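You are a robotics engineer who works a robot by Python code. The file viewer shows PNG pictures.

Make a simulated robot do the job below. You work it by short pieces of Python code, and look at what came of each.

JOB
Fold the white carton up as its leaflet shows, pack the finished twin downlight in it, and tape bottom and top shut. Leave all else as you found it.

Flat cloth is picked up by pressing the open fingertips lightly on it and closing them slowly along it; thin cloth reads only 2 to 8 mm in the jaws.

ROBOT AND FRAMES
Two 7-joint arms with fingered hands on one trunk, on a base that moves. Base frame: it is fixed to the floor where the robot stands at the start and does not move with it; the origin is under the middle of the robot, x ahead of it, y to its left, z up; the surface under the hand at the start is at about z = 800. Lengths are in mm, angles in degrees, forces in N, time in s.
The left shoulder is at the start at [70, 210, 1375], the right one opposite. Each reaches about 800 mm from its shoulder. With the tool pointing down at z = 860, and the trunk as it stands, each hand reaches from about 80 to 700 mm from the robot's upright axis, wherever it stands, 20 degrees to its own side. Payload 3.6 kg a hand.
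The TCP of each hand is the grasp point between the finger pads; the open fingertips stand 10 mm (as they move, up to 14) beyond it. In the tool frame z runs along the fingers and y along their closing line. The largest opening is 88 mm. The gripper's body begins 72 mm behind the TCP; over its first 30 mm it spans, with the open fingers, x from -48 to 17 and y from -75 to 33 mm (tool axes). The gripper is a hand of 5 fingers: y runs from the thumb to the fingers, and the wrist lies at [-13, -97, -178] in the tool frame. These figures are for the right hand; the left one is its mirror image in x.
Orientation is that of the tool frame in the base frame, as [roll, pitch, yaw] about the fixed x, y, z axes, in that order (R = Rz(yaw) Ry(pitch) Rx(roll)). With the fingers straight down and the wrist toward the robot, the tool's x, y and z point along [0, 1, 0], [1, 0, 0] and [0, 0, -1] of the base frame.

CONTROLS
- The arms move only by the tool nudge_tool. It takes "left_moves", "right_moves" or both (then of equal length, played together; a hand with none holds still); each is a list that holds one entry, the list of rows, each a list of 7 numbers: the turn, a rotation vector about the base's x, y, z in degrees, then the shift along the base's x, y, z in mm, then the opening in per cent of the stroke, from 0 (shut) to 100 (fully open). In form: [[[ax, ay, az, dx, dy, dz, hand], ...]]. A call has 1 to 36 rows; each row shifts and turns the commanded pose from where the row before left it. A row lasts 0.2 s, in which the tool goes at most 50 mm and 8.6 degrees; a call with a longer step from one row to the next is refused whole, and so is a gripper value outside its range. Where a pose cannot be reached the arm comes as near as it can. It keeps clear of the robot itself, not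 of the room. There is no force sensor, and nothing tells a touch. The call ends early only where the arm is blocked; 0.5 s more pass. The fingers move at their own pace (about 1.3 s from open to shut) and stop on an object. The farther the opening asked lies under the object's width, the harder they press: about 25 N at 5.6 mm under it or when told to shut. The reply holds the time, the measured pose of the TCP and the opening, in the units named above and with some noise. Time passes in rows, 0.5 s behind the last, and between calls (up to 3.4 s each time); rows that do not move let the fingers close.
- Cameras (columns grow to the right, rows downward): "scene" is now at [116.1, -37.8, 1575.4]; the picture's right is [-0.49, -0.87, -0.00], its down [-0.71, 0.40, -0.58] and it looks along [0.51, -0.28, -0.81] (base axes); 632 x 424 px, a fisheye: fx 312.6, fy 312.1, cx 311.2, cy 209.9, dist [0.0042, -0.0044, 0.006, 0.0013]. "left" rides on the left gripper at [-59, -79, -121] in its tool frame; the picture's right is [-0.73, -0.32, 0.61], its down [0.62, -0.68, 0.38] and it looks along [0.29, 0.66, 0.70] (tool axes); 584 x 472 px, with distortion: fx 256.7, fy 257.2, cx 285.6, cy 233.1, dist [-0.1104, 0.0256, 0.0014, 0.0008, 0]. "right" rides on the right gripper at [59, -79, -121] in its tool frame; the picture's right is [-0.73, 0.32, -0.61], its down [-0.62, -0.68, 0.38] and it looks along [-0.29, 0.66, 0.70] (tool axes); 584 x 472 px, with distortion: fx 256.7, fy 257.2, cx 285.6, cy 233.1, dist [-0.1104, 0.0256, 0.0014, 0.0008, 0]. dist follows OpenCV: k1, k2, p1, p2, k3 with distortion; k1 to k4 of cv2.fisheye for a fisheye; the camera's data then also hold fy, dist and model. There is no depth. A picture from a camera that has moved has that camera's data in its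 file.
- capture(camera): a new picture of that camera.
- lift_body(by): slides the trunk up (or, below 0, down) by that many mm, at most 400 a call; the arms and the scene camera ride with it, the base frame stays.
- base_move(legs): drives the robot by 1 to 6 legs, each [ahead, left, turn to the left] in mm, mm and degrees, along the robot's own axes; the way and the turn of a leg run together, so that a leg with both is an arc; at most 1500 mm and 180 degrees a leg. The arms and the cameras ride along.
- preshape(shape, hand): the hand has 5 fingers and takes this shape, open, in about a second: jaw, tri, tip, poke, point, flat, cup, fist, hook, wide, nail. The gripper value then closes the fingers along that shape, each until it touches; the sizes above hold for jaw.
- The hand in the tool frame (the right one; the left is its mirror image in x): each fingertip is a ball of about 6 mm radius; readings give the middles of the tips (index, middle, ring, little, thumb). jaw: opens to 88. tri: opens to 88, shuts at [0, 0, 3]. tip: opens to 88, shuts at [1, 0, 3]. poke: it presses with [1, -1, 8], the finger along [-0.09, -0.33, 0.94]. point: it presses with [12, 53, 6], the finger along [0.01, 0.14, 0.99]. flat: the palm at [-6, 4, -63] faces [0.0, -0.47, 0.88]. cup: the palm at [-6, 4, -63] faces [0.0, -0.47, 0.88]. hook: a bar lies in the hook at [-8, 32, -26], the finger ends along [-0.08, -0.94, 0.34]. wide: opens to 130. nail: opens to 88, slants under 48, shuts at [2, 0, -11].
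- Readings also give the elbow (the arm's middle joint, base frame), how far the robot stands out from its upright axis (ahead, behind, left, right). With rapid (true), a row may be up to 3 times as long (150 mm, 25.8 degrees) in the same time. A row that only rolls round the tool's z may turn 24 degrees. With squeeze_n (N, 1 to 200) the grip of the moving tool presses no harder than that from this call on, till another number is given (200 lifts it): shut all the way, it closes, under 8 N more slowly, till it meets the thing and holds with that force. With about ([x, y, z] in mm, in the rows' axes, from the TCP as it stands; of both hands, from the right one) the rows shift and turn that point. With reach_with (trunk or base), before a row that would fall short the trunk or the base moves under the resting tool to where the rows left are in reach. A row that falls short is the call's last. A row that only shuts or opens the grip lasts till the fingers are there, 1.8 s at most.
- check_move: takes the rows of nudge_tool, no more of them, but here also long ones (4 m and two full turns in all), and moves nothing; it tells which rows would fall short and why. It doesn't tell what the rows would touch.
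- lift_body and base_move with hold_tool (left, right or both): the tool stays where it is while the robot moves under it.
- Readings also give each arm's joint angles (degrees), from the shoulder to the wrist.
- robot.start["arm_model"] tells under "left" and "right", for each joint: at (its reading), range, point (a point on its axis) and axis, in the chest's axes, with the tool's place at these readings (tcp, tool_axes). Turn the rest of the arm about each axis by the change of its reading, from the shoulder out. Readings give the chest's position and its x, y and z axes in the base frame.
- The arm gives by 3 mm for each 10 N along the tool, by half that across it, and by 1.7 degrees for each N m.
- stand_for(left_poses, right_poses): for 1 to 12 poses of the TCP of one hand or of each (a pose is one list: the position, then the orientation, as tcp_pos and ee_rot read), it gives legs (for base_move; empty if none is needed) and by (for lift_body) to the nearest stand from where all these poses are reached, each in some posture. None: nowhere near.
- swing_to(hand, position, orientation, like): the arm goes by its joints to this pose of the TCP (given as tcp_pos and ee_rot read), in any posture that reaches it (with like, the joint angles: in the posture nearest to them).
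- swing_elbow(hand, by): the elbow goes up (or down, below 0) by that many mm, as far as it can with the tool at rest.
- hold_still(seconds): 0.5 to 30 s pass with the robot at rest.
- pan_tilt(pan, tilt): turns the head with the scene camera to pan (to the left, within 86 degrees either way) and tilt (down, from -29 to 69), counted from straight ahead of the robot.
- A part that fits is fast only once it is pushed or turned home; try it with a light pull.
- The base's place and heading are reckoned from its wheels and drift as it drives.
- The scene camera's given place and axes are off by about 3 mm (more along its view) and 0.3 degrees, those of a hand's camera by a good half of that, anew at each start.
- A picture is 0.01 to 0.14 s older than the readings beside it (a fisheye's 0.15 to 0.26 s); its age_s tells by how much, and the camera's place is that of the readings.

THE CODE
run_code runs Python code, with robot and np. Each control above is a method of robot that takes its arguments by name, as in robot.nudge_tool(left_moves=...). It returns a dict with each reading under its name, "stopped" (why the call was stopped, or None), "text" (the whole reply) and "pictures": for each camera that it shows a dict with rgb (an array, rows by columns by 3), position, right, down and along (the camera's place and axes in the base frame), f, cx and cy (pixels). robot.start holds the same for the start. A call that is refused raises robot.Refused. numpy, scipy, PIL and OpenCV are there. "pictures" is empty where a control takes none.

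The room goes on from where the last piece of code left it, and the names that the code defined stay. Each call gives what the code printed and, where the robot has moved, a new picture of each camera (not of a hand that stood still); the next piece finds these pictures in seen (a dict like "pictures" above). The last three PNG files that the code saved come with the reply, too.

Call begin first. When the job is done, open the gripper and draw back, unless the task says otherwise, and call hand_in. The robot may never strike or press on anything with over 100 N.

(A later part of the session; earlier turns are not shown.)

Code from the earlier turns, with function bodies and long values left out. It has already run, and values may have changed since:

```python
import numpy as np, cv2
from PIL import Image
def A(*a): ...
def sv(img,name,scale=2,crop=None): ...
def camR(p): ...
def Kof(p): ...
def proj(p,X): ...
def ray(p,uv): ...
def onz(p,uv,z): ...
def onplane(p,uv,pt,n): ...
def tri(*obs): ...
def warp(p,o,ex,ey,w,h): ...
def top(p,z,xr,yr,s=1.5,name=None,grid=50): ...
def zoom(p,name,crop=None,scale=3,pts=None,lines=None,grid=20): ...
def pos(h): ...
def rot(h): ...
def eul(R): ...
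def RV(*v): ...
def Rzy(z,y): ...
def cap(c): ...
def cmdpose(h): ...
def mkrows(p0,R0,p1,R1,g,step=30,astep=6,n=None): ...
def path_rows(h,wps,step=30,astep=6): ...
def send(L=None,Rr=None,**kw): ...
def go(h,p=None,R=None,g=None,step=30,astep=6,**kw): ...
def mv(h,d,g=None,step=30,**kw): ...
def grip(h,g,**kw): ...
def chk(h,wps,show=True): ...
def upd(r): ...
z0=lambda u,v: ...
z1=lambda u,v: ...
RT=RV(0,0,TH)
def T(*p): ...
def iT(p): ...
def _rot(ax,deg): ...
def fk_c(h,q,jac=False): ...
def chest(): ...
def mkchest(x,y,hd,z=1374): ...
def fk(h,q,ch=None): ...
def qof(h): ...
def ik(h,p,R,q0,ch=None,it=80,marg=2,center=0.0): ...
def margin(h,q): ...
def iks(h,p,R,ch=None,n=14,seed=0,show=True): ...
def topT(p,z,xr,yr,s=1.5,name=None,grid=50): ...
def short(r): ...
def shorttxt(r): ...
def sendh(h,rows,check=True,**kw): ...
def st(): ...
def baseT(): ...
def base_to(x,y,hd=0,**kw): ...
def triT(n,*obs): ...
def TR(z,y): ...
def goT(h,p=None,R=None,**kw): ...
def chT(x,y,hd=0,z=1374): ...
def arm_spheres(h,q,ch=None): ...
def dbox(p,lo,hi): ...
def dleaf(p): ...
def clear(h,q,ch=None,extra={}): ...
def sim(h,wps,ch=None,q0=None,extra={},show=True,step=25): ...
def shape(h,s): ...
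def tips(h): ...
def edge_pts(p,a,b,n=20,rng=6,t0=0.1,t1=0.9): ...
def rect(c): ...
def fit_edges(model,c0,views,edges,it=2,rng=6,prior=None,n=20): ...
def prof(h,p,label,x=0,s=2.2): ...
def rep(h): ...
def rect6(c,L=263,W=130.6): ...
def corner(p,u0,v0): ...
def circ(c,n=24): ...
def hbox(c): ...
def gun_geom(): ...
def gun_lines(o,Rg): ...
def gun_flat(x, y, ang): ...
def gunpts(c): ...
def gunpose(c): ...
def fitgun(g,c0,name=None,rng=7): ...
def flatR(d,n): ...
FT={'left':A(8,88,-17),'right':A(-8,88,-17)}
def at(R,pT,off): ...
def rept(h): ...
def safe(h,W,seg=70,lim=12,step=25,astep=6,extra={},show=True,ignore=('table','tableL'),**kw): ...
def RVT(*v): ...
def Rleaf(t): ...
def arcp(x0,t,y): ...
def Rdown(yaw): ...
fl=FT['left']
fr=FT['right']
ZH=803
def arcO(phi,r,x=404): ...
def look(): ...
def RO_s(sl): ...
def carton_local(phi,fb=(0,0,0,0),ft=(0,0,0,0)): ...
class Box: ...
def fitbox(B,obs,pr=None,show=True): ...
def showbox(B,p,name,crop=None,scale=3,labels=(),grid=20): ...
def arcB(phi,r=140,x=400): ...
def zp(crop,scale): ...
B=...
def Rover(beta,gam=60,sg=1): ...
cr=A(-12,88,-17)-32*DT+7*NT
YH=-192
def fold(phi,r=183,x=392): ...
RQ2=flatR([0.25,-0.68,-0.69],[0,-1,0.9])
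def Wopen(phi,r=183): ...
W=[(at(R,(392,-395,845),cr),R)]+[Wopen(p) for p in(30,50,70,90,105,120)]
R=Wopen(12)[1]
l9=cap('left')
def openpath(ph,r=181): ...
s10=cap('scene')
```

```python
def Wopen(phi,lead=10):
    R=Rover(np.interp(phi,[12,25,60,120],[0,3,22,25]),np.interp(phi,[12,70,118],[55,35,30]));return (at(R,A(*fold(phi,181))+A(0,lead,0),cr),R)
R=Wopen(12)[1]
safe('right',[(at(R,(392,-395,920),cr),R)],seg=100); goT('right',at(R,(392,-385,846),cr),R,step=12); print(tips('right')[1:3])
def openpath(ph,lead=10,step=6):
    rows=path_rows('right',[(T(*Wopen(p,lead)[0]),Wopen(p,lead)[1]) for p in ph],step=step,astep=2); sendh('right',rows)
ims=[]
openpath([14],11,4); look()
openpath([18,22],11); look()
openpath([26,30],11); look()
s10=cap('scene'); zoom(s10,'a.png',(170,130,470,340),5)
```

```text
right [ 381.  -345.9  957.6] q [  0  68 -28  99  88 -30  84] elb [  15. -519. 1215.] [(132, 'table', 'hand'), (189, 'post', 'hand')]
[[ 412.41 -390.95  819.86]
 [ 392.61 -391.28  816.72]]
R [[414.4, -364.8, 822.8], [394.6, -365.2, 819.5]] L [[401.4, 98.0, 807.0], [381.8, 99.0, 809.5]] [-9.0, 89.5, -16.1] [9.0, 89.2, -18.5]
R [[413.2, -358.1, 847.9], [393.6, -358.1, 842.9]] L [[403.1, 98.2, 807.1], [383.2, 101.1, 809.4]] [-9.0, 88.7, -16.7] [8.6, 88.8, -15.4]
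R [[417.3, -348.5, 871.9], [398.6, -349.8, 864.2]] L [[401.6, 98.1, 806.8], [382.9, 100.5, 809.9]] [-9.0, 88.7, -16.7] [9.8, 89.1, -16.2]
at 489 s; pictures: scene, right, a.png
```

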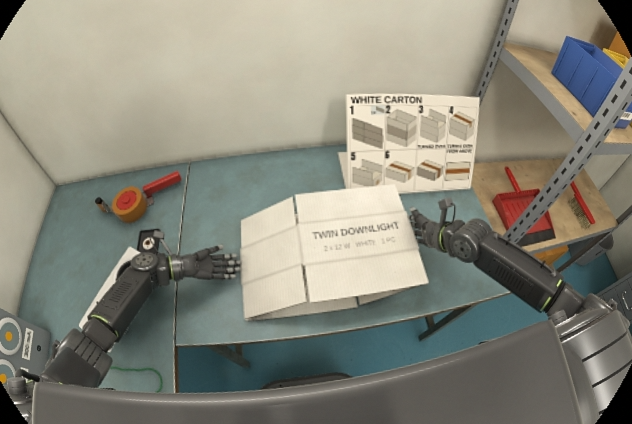

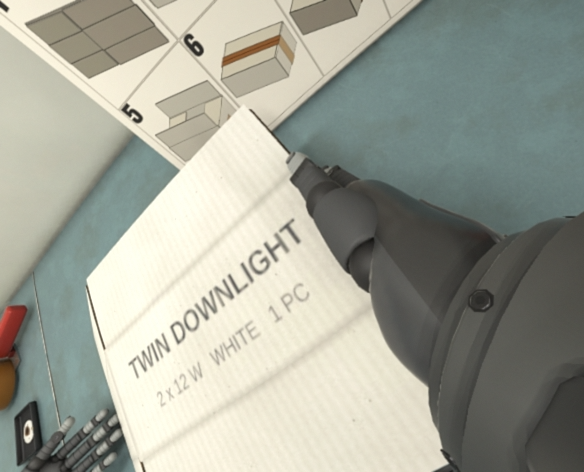

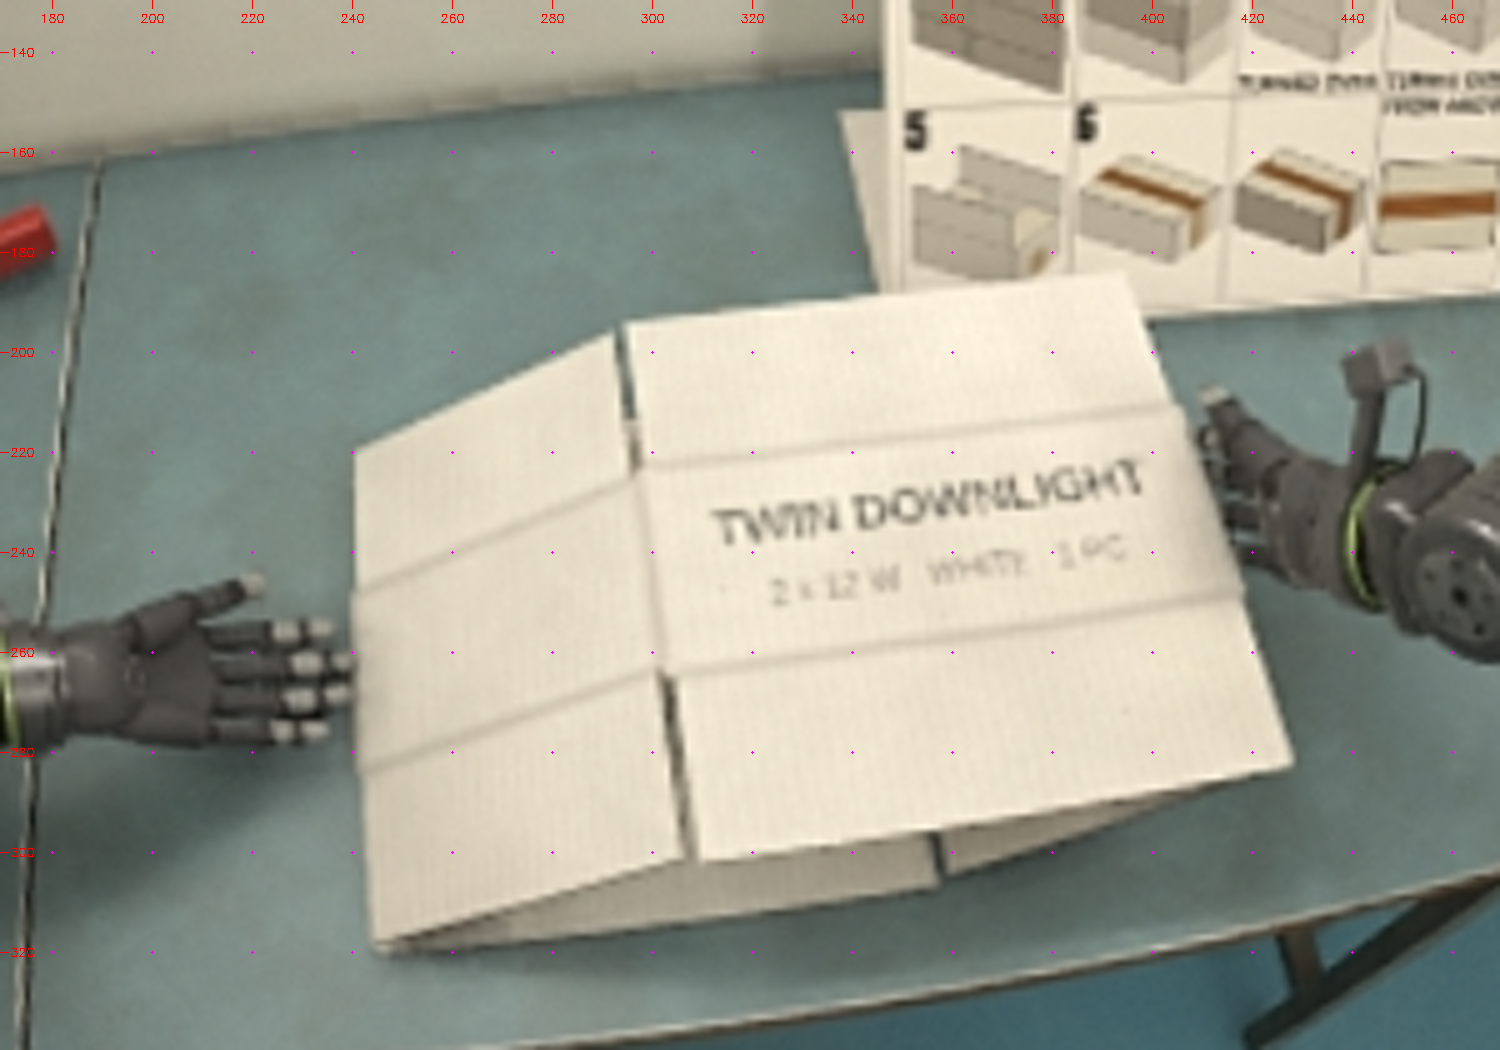

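```python
openpath([35,40,46,52],11); look()
openpath([58,64,70,75],9); look()
s10=cap('scene'); zoom(s10,'a.png',(170,130,470,340),5)
```

```text
R [[419.3, -302.6, 930.1], [401.8, -306.1, 920.5]] L [[402.6, 100.1, 806.8], [383.1, 101.6, 809.9]] [-9.0, 88.7, -16.7] [8.9, 89.0, -16.9]
R [[420.3, -240.4, 964.2], [403.7, -245.8, 953.8]] L [[400.6, 100.4, 805.2], [382.2, 101.2, 808.6]] [-9.1, 89.1, -16.2] [9.9, 88.9, -17.9]
at 496 s; pictures: scene, right, a.png
```

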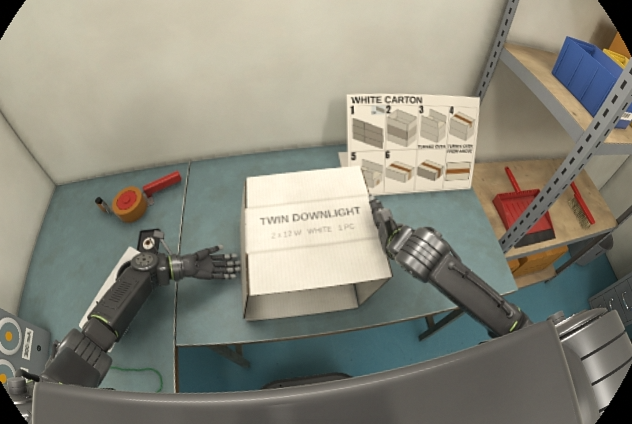

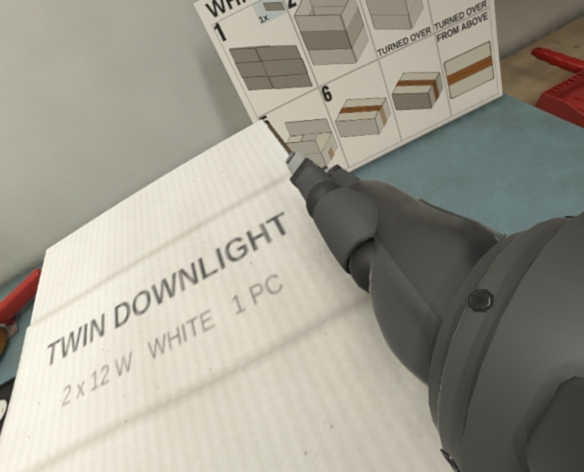

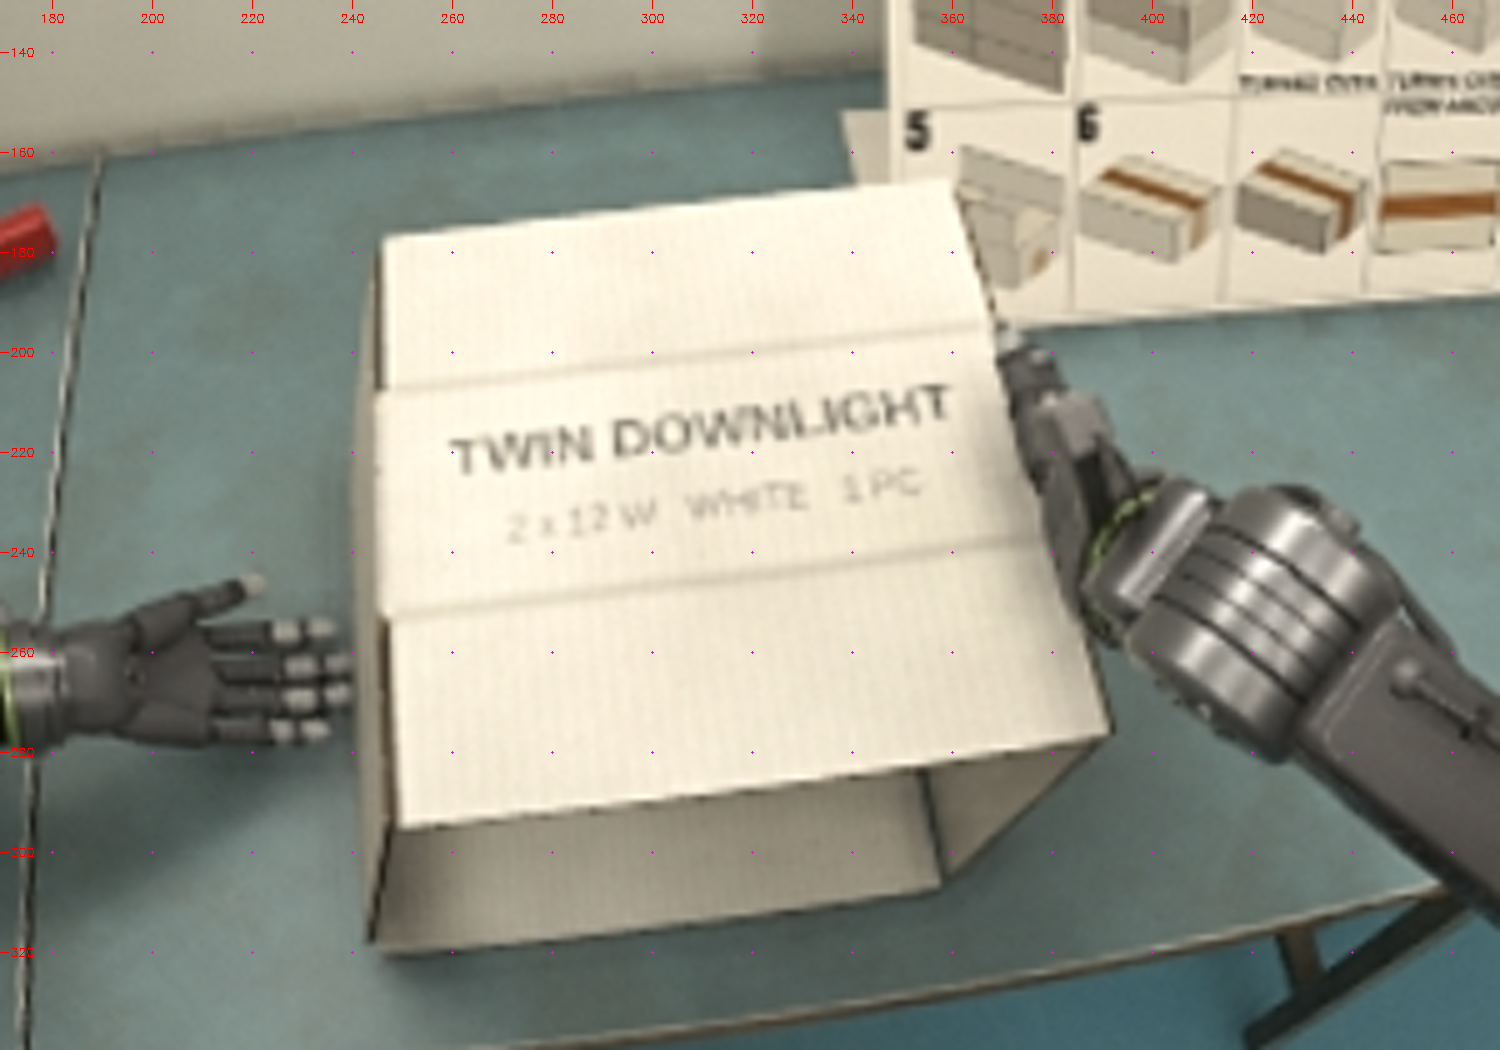

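```python
openpath([81,87,94,101,108],7); look()
upd(robot.hold_still(seconds=1.5))
sa=cap('scene')
openpath([100,92,84,76],5); upd(robot.hold_still(seconds=1))
sb=cap('scene')
Image.fromarray(np.hstack([zoom(x,None,(190,140,430,340),3.4) for x in (sa,sb)])).save('a.png')
```

```text
R [[421.9, -142.8, 964.8], [405.7, -148.6, 952.9]] L [[402.0, 99.0, 805.1], [382.4, 100.7, 808.5]] [-8.5, 89.2, -16.6] [8.8, 89.4, -16.8]
at 508 s; pictures: scene, right, a.png
```

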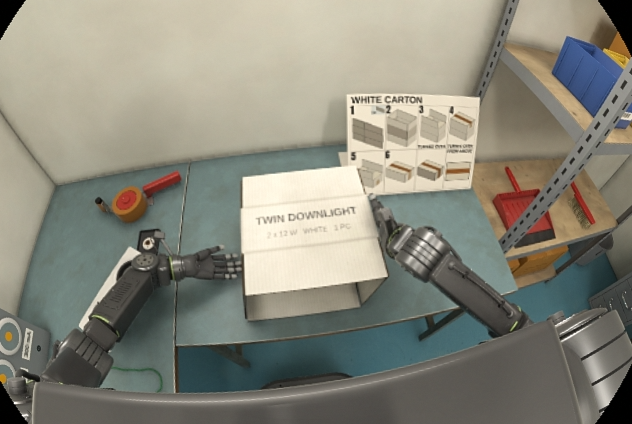

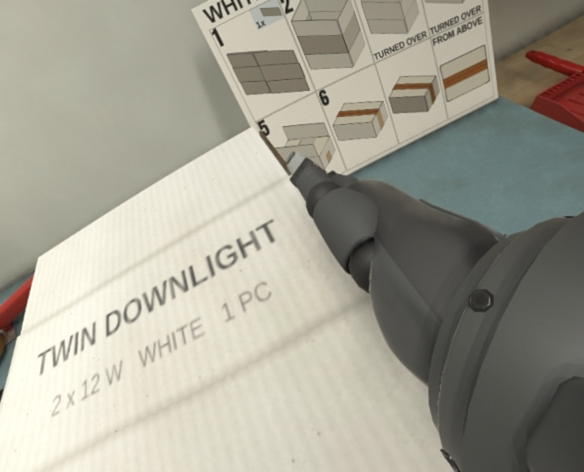

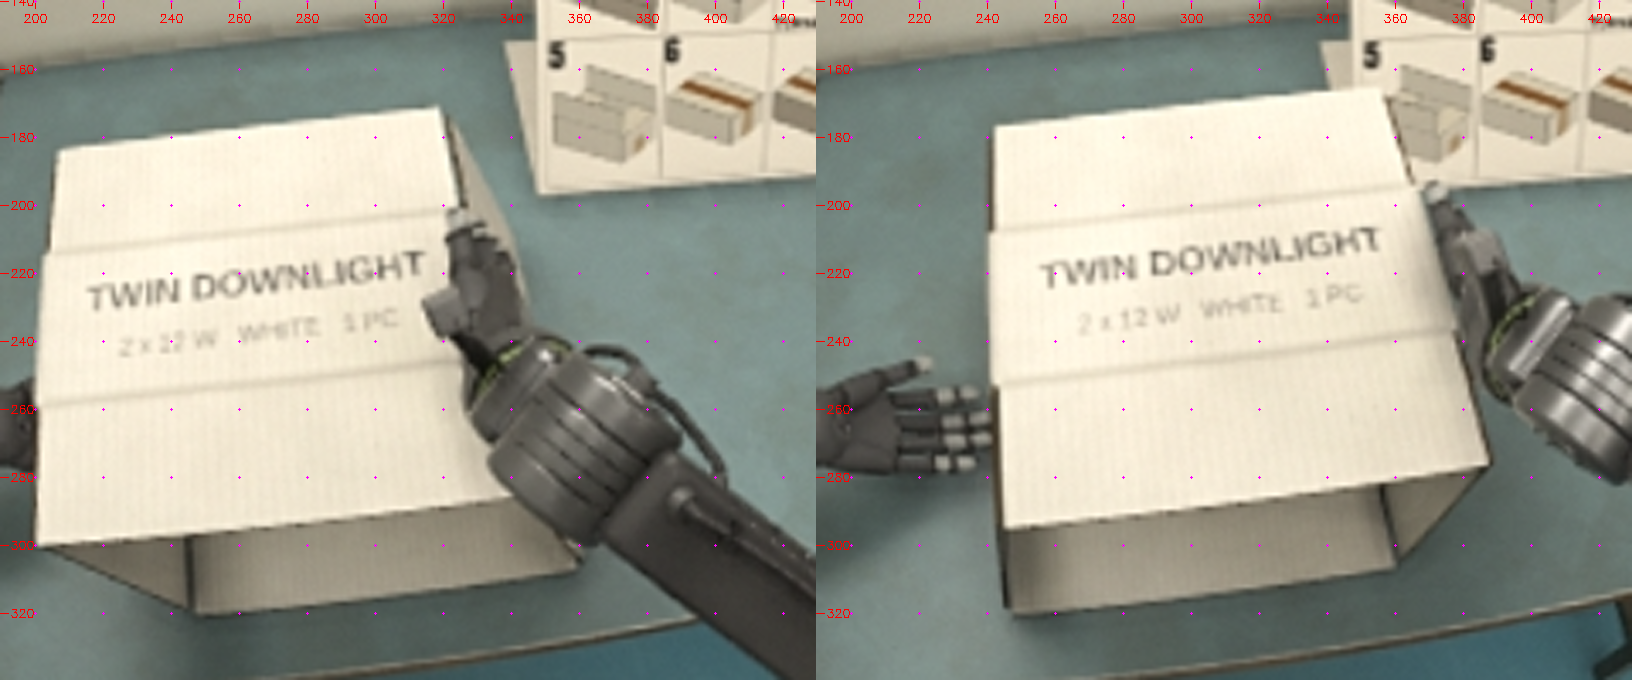

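```python
openpath([70,64],3); upd(robot.hold_still(seconds=1)); sb=cap('scene')
def phi_of(p,uv):  # front-left corner of the top long flap
    best=min((np.linalg.norm(proj(p,T(247,90-181*np.cos(np.radians(a))-3,805+181*np.sin(np.radians(a))))[0]-uv),a) for a in np.arange(40,140,.5));return best
print(phi_of(sa,A(201,299.5)))
zoom(sb,'a.png',(190,140,430,340),5,grid=10)
```

```text
(np.float64(0.6032994140244173), np.float64(109.5))
at 511 s; pictures: scene, right, a.png
```

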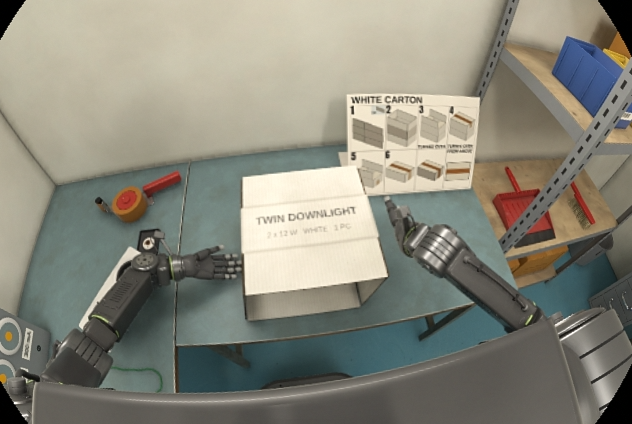

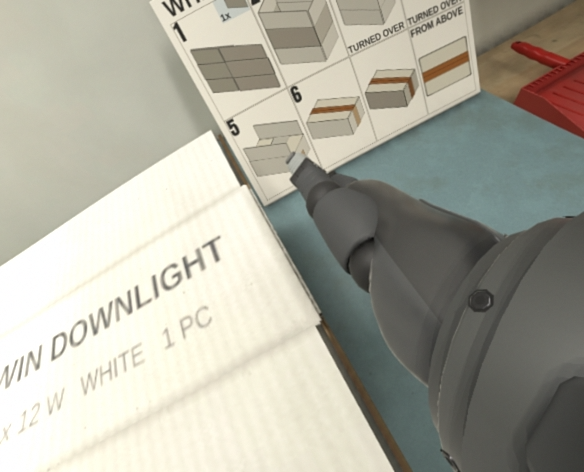

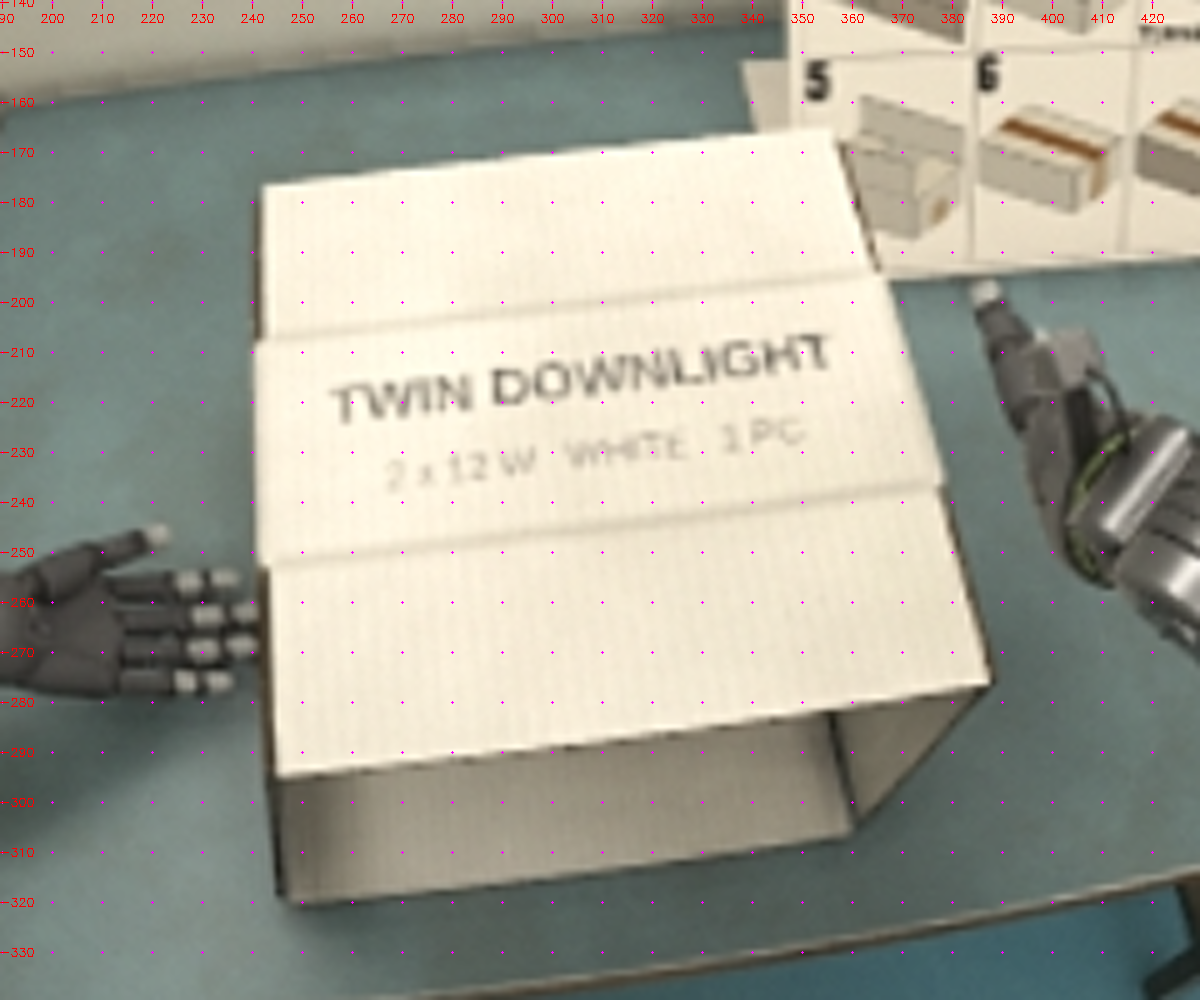

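```python
print(cr, Rover)
st()
p=cap('scene'); zoom(p,'a.png',None,2)
```

```text
[-12.    56.45 -25.86] <function Rover at 0x7ff83ec6b2e0>
left T [392.1 106.7 896.6] z [ 0.11 -0.95  0.3 ] y [ 0.23 -0.27 -0.94] open 0.0 flat q [ 20  34 -42  59 129 -58  55] elbT [  95.  331. 1095.]
right T [ 369.  -210.2  976.5] z [ 0.38  0.71 -0.59] y [ 0.71 -0.64 -0.31] open 0.1 flat q [ -7  45 -24 123  12 -50 114] elbT [ -13. -450. 1108.]
baseT [-86.54 -28.08] hd 0.1 chest z 1337.5 t 511.1
at 511 s; pictures: a.png
```

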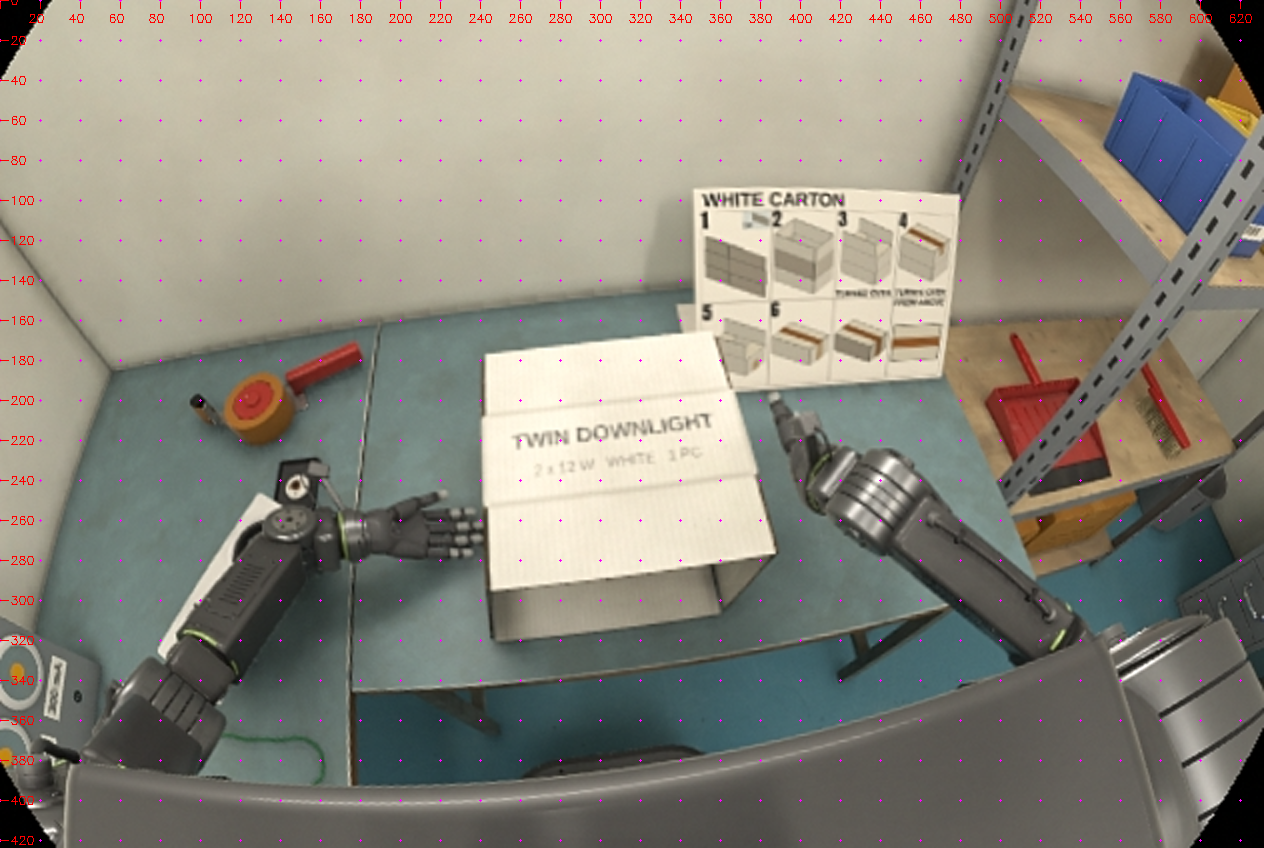

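```python
openpath([70,80,90,100,110,116],lead=7,step=8)
p=cap('scene'); zoom(p,'a.png',(180,120,460,340),4)
st(); print(tips('left')[1:3],tips('right')[1:3])
```

```text
left T [392.1 107.  896.1] z [ 0.11 -0.95  0.29] y [ 0.23 -0.26 -0.94] open 0.0 flat q [ 20  34 -42  59 129 -58  55] elbT [  95.  331. 1095.]
right T [365.5 -49.2 969.9] z [ 0.4   0.7  -0.59] y [ 0.76 -0.61 -0.21] open 80.6 flat q [  0  20 -41 118 -16 -59 114] elbT [   8. -325. 1041.]
baseT [-86.54 -28.08] hd 0.1 chest z 1337.2 t 516.1
[[401.78  97.85 806.42]
 [382.25  99.65 809.09]] [[ 422.7  -117.55  953.26]
 [ 406.55 -126.53  943.22]]
at 516 s; pictures: scene, right, a.png
```

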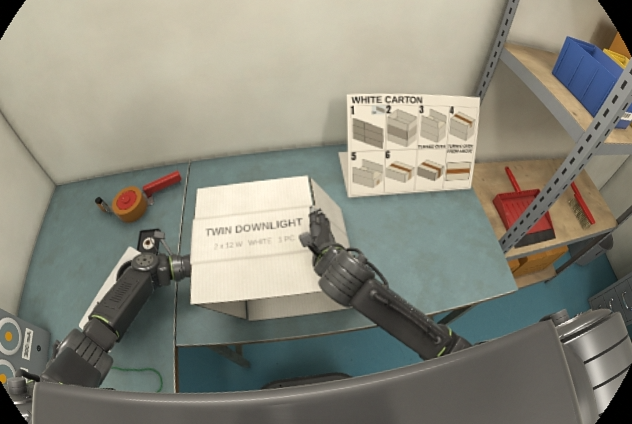

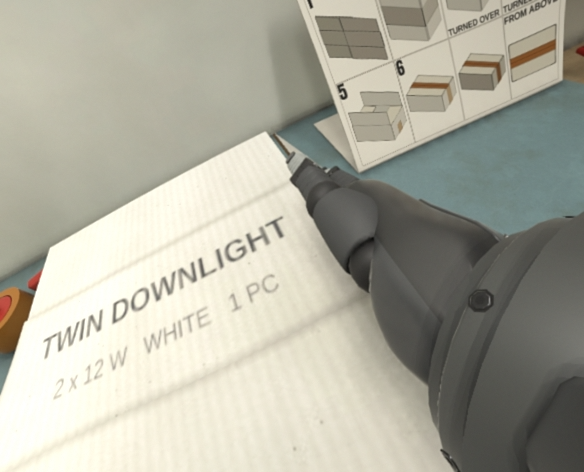

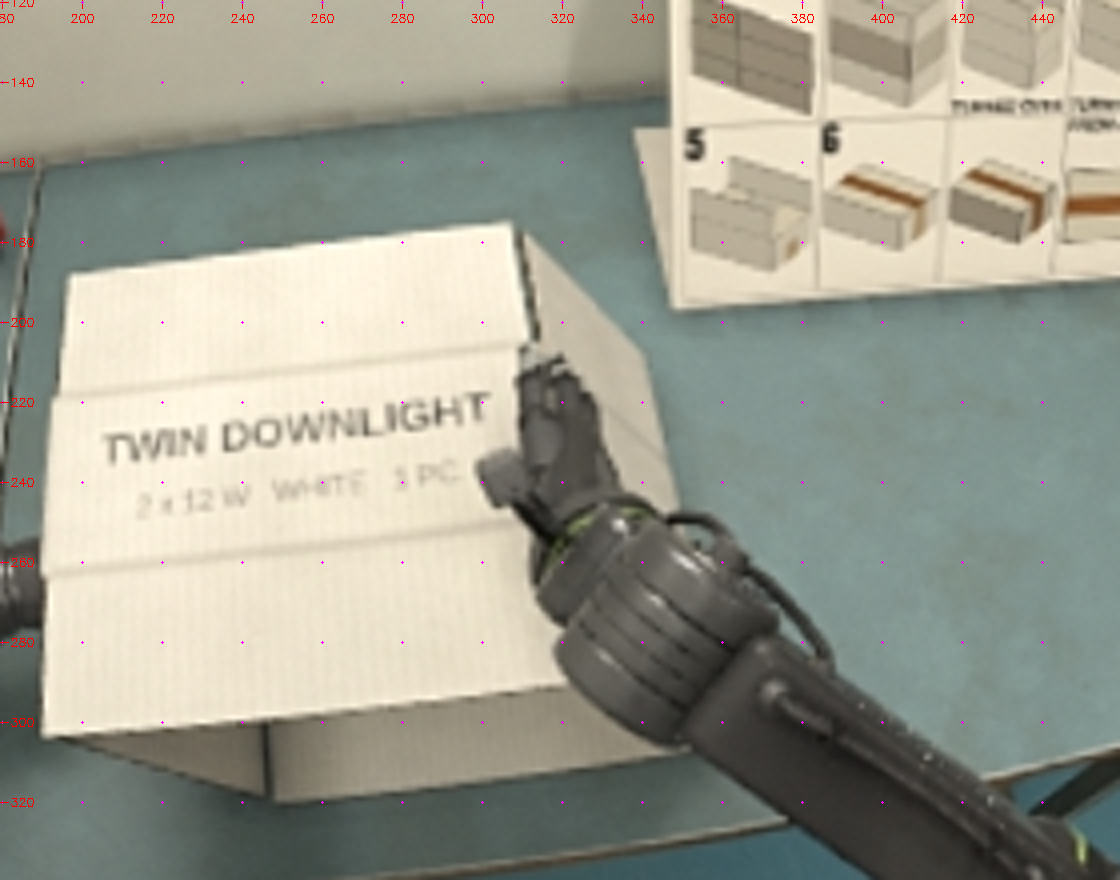

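```python
print(phi_of(p,(190,303.5)))
a=phi_of(p,(190,303.5))[1]
tgt=116+(121-a)
print(tgt)
if 116<tgt<128: openpath([tgt],lead=7,step=5)
p=cap('scene'); zoom(p,'a.png',(160,120,440,340),4)
openpath([110,100,90,80,72],lead=3,step=8)
p2=cap('scene'); zoom(p2,'b.png',(180,120,460,340),4)
```

```text
(np.float64(1.6935748075778756), np.float64(119.5))
117.5
at 522 s; pictures: scene, right, a.png, b.png
```

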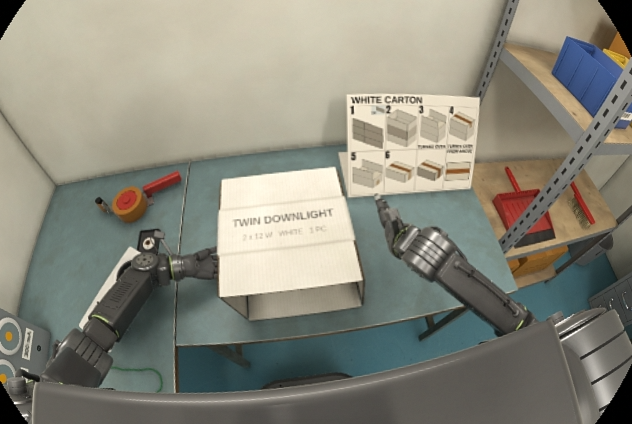

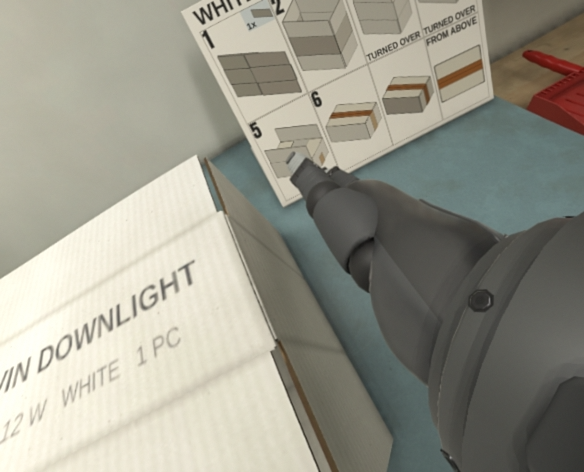

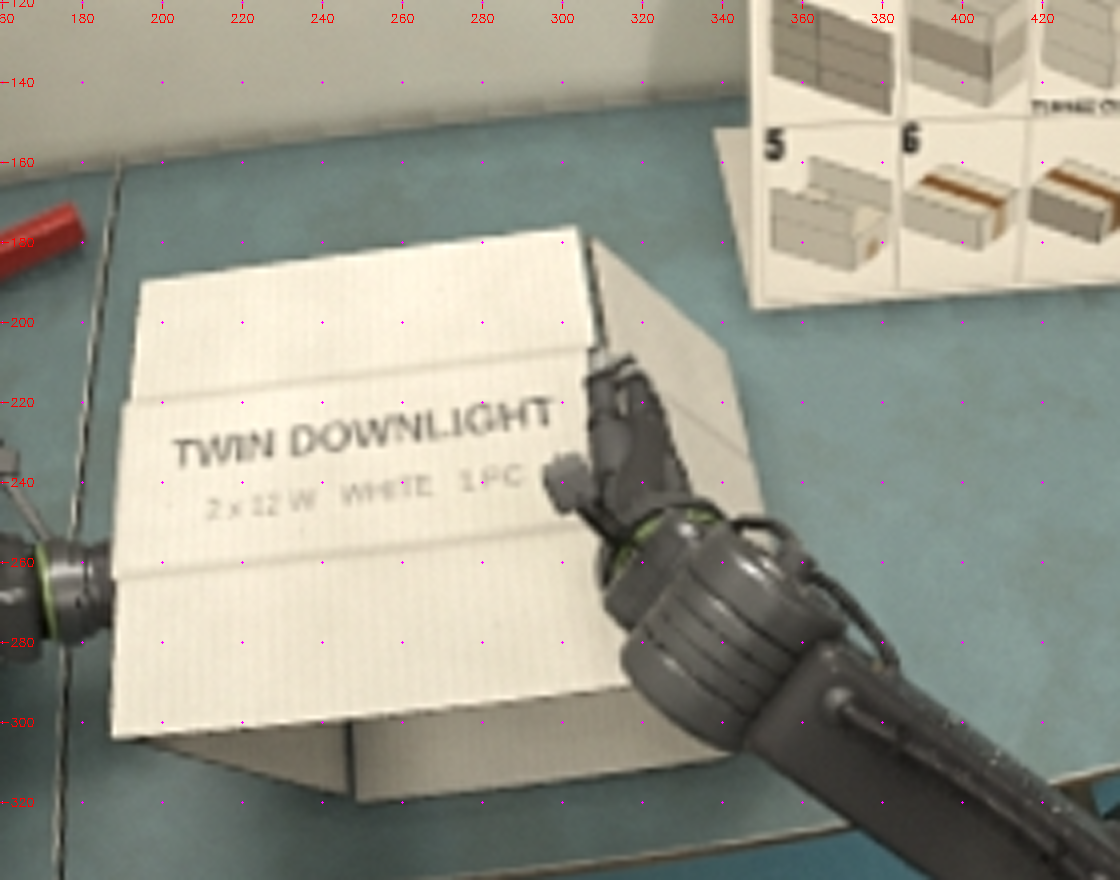

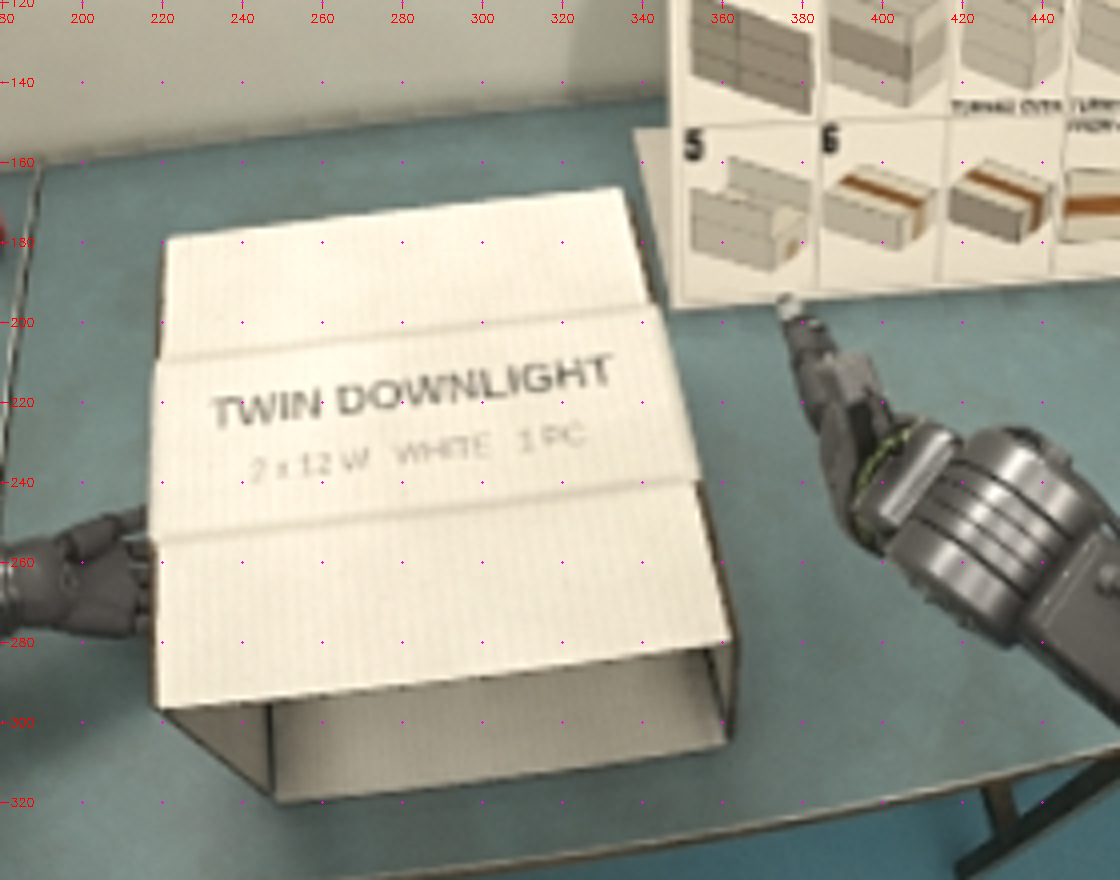

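```python
print(phi_of(p2,(219,296.5)), phi_of(p,(187.5,304)))
Rl=np.array([[0,0,1],[1,0,0],[0,1,0]],float)
B0=Box((392,-50,895),Rl,80)
im=showbox(B0,p2,'a.png',(180,120,460,340),4,labels=['b0e0','b0e1','b2e0','b2e1','t2e0','t2e1','b2h0','b2h1','t2h0','t2h1'])
print(B)
```

```text
(np.float64(0.615932878320146), np.float64(96.5)) (np.float64(1.2891734346744204), np.float64(122.0))
o [ 392.1 -138.9  827.4] X [0.01 1.   0.  ] Z [ 1.   -0.01 -0.01] phi 165.9 fb [-1. -0.  0. -0.] ft [ 0. -1. -1.  0.]
at 522 s; pictures: a.png
```

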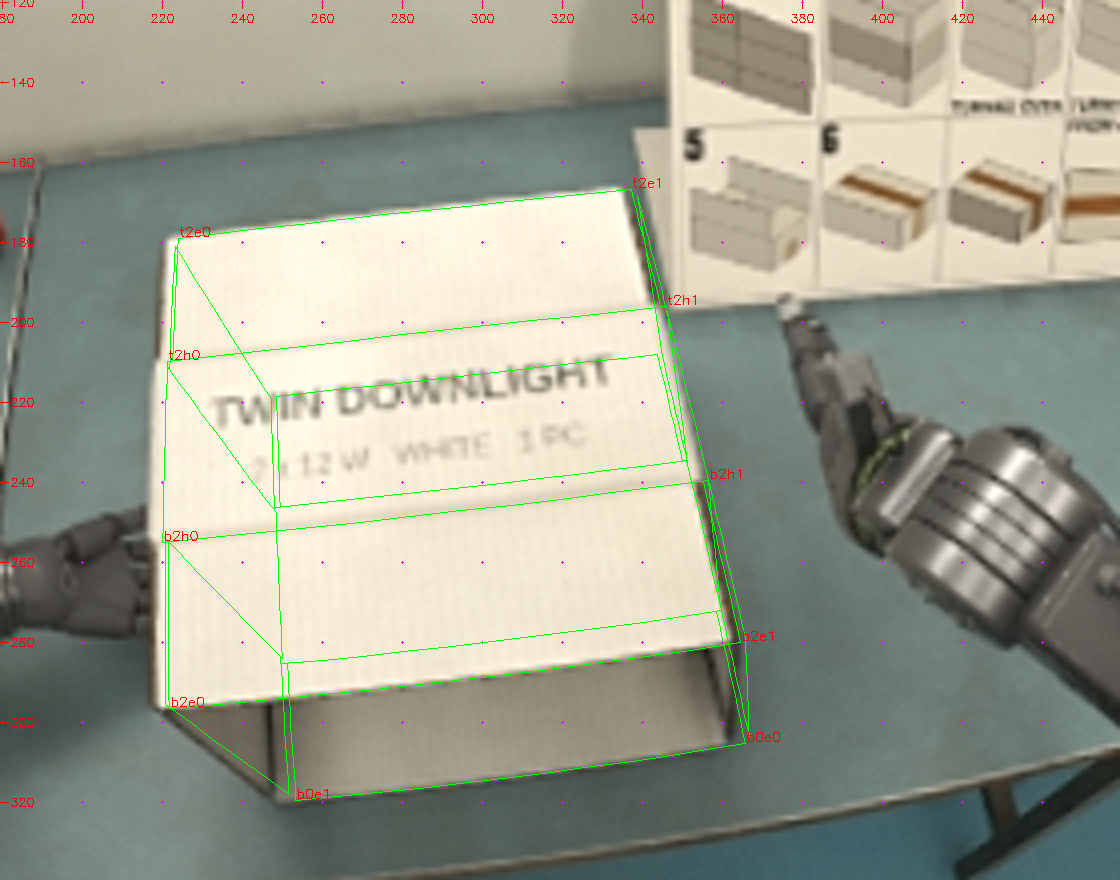

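```python
print(FT,fl,fr,YH,ZH)
def handR(h,pitch,toe,lean=0):
    """flat hand facing the carton's middle; pitch: fingers down from forward; toe: tips turned in; lean: palm turned down"""
    s=-1 if h=='left' else 1
    d=A(np.cos(np.radians(toe)),s*np.sin(np.radians(toe)),0);n=A(-np.sin(np.radians(toe)),s*np.cos(np.radians(toe)),0)
    M=RV(-s*lean,0,0)@RV(0,pitch,0)
    return flatR(M@d,M@n)
cl=cr*A(-1,1,1)
for pit in (20,35,50):
  for lean in (40,55):
    R=handR('left',pit,0,lean);print(pit,lean,(RT.T@R@A(0,.883,.47)).round(2),(RT.T@R@A(0,-.47,.883)).round(2))
    sim('left',[((380,190,960),None),((360,200,1020),R),(at(R,(392,112,986),cl),R),(at(R,(392,5,964),cl),R)])
```

```text
{'left': array([  8.,  88., -17.]), 'right': array([ -8.,  88., -17.])} [  8.  88. -17.] [ -8.  88. -17.] -192 803
20 40 [ 0.94  0.22 -0.26] [-0.   -0.77 -0.64]
[380 190 960] q [ 16  48 -38  70 134 -62  60] err 0.0 m 19 elb [  68  398 1133] clr (48, 'table', 'hand')
[ 360  200 1020] q [ -7  64 -29 130  -7 -43 124] err 0.0 m 14 elb [ -10  453 1190] clr (104, 'table', 'hand')
[361  59 973] q [  2  35 -45 122 -22 -56 114] err 0.0 m 15 elb [  12  341 1074] clr (172, 'table', 'hand')
[361 -48 951] q [  5  16 -53 109 -33 -60 113] err 0.0 m 21 elb [  27  245 1039] clr (150, 'table', 'hand')
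20 55 [ 0.94  0.28 -0.2 ] [-0.   -0.57 -0.82]
[380 190 960] q [ 16  48 -38  70 134 -62  60] err 0.0 m 19 elb [  68  398 1133] clr (48, 'table', 'hand')
[ 360  200 1020] q [  7  65 -45 132 -10 -59 118] err 0.0 m 12 elb [  22  454 1195] clr (104, 'table', 'hand')
[361  64 959] q [ 11  36 -57 120 -26 -70 110] err 0.0 m 11 elb [  48  342 1081] clr (170, 'table', 'hand')
[361 -43 937] q [ 13  16 -64 106 -35 -74 110] err 0.0 m 7 elb [  67  245 1047] clr (148, 'table', 'hand')
35 40 [ 0.82  0.37 -0.44] [ 0.   -0.77 -0.64]
[380 190 960] q [ 16  48 -38  70 134 -62  60] err 0.0 m 19 elb [  68  398 1133] clr (48, 'table', 'hand')
[ 360  200 1020] q [ 16  68 -49 132   7 -62 130] err 0.0 m 12 elb [  39  458 1210] clr (105, 'table', 'hand')
[368  54 978] q [ 19  35 -58 122  -9 -79 124] err 0.0 m 2 elb [  83  340 1092] clr (181, 'table', 'hand')
[368 -53 956] q [ 11  10 -54 108 -24 -79 114] err 0.0 m 2 elb [  60  214 1040] clr (159, 'table', 'hand')
35 55 [ 0.82  0.47 -0.33] [ 0.   -0.57 -0.82]
[380 190 960] q [ 16  48 -38  70 134 -62  60] err 0.0 m 19 elb [  68  398 1133] clr (48, 'table', 'hand')
[ 360  200 1020] q [ 24  62 -58 133   1 -79 122] err 0.0 m 2 elb [  65  443 1193] clr (104, 'table', 'hand')
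[368  58 964] q [ -1  13 -37 118 -29 -78  90] err 0.0 m 2 elb [   4  232 1034] clr (175, 'tableL', 'upper')
[368 -49 942] q [  3  -2 -46 102 -41 -79  97] err 0.0 m 2 elb [  23  152 1033] clr (155, 'table', 'hand')
50 40 [ 0.64  0.49 -0.59] [-0.   -0.77 -0.64]
[380 190 960] q [ 16  48 -38  70 134 -62  60] err 0.0 m 19 elb [  68  398 1133] clr (48, 'table', 'hand')
[ 360  200 1020] q [ 31  64 -58 131  22 -78 133] err 0.0 m 3 elb [  78  448 1211] clr (105, 'table', 'hand')
[377  51 982] q [  78   33 -116  118   29  -79  170] err 5.2 m 2 elb [ 248  328 1271] clr (188, 'table', 'hand')
[377 -56 960] q [  74   14 -113  102   35  -79  170] err 17.6 m 2 elb [ 274  232 1244] clr (164, 'table', 'hand')
50 55 [ 0.64  0.63 -0.44] [ 0.   -0.57 -0.82]
[380 190 960] q [ 16  48 -38  70 134 -62  60] err 0.0 m 19 elb [  68  398 1133] clr (48, 'table', 'hand')
[ 360  200 1020] q [ 103   45 -142  131   30  -79  168] err 0.0 m 2 elb [ 212  389 1366] clr (105, 'table', 'hand')
[377  54 967] q [  89   19 -130  111   43  -79  170] err 21.2 m 2 elb [ 282  261 1316] clr (183, 'table', 'hand')
[377 -53 945] q [  85   -3 -129   91   54  -79  170] err 24.7 m 2 elb [ 287  144 1296] clr (161, 'table', 'hand')
at 522 s; pictures: none, as the robot has not moved
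```

```python
RLq=handR('left',20,0,45)
def foldL(phi,r=183): a=np.radians(phi);return A(392,90-r*np.cos(a),803+r*np.sin(a))
mv('left',T(0,60,30),step=20)
safe('left',[((380,200,975),None),((360,200,1020),RLq)])
goT('left',at(RLq,foldL(97)+A(0,20,10),cl),RLq,step=15)
rows=path_rows('left',[(T(*at(RLq,foldL(a),cl)),RLq) for a in (97,90,80,72)],step=7);sendh('left',rows)
p=cap('scene'); zoom(p,'a.png',(180,120,460,340),4)
```

```text
left [381.1 200.  974.5] q [ 16  51 -37  73 136 -62  61] elb [  67.  408. 1146.] [(114, 'table', 'hand'), (117, 'tableL', 'hand')]
left [ 360.6  199.7 1017.8] q [ -4  66 -33 131  -8 -48 123] elb [  -3.  452. 1193.] [(223, 'table', 'hand'), (225, 'tableL', 'hand')]
at 537 s; pictures: scene, left, a.png
```

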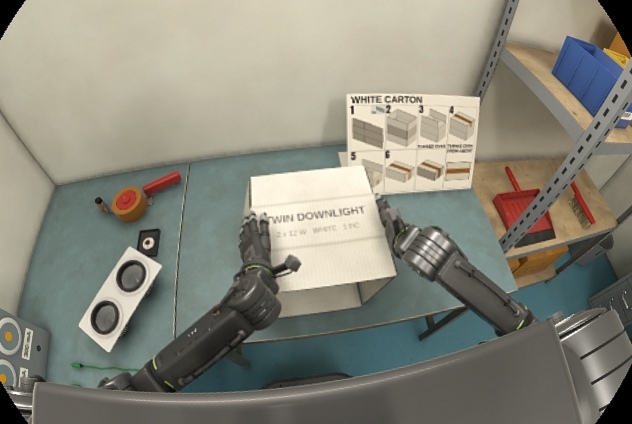

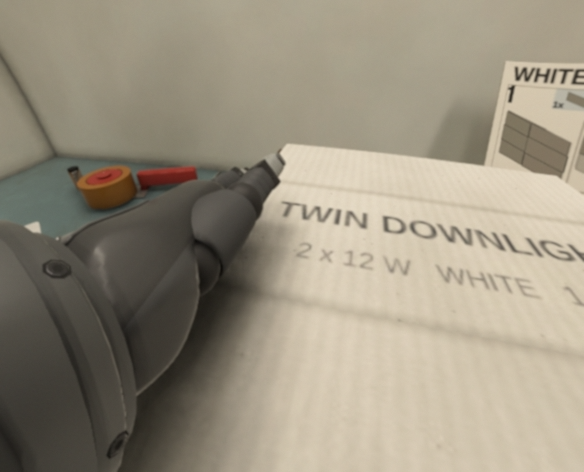

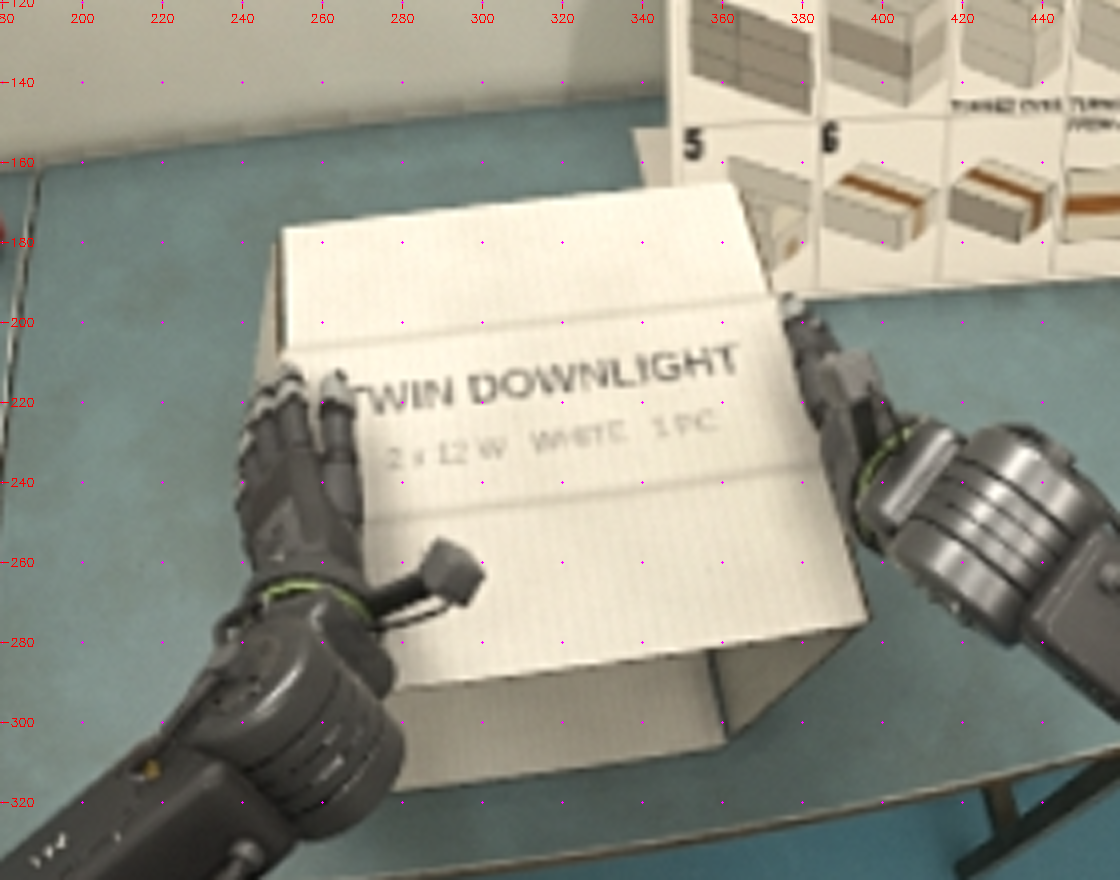

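```python
def phiR(p,uv):
    return min((np.linalg.norm(proj(p,T(247,90-181*np.cos(np.radians(a))-277,805+181*np.sin(np.radians(a))))[0]-uv),a) for a in np.arange(40,140,.5))
print(phiR(p2,(362,280)),phiR(p,(395,275)))
mv('right',T(0,-90,10),step=25)
p=cap('scene'); zoom(p,'a.png',(180,120,460,340),4)
```

```text
(np.float64(0.3863688423763653), np.float64(96.5)) (np.float64(0.2521313464191612), np.float64(74.5))
at 539 s; pictures: scene, right, a.png
```

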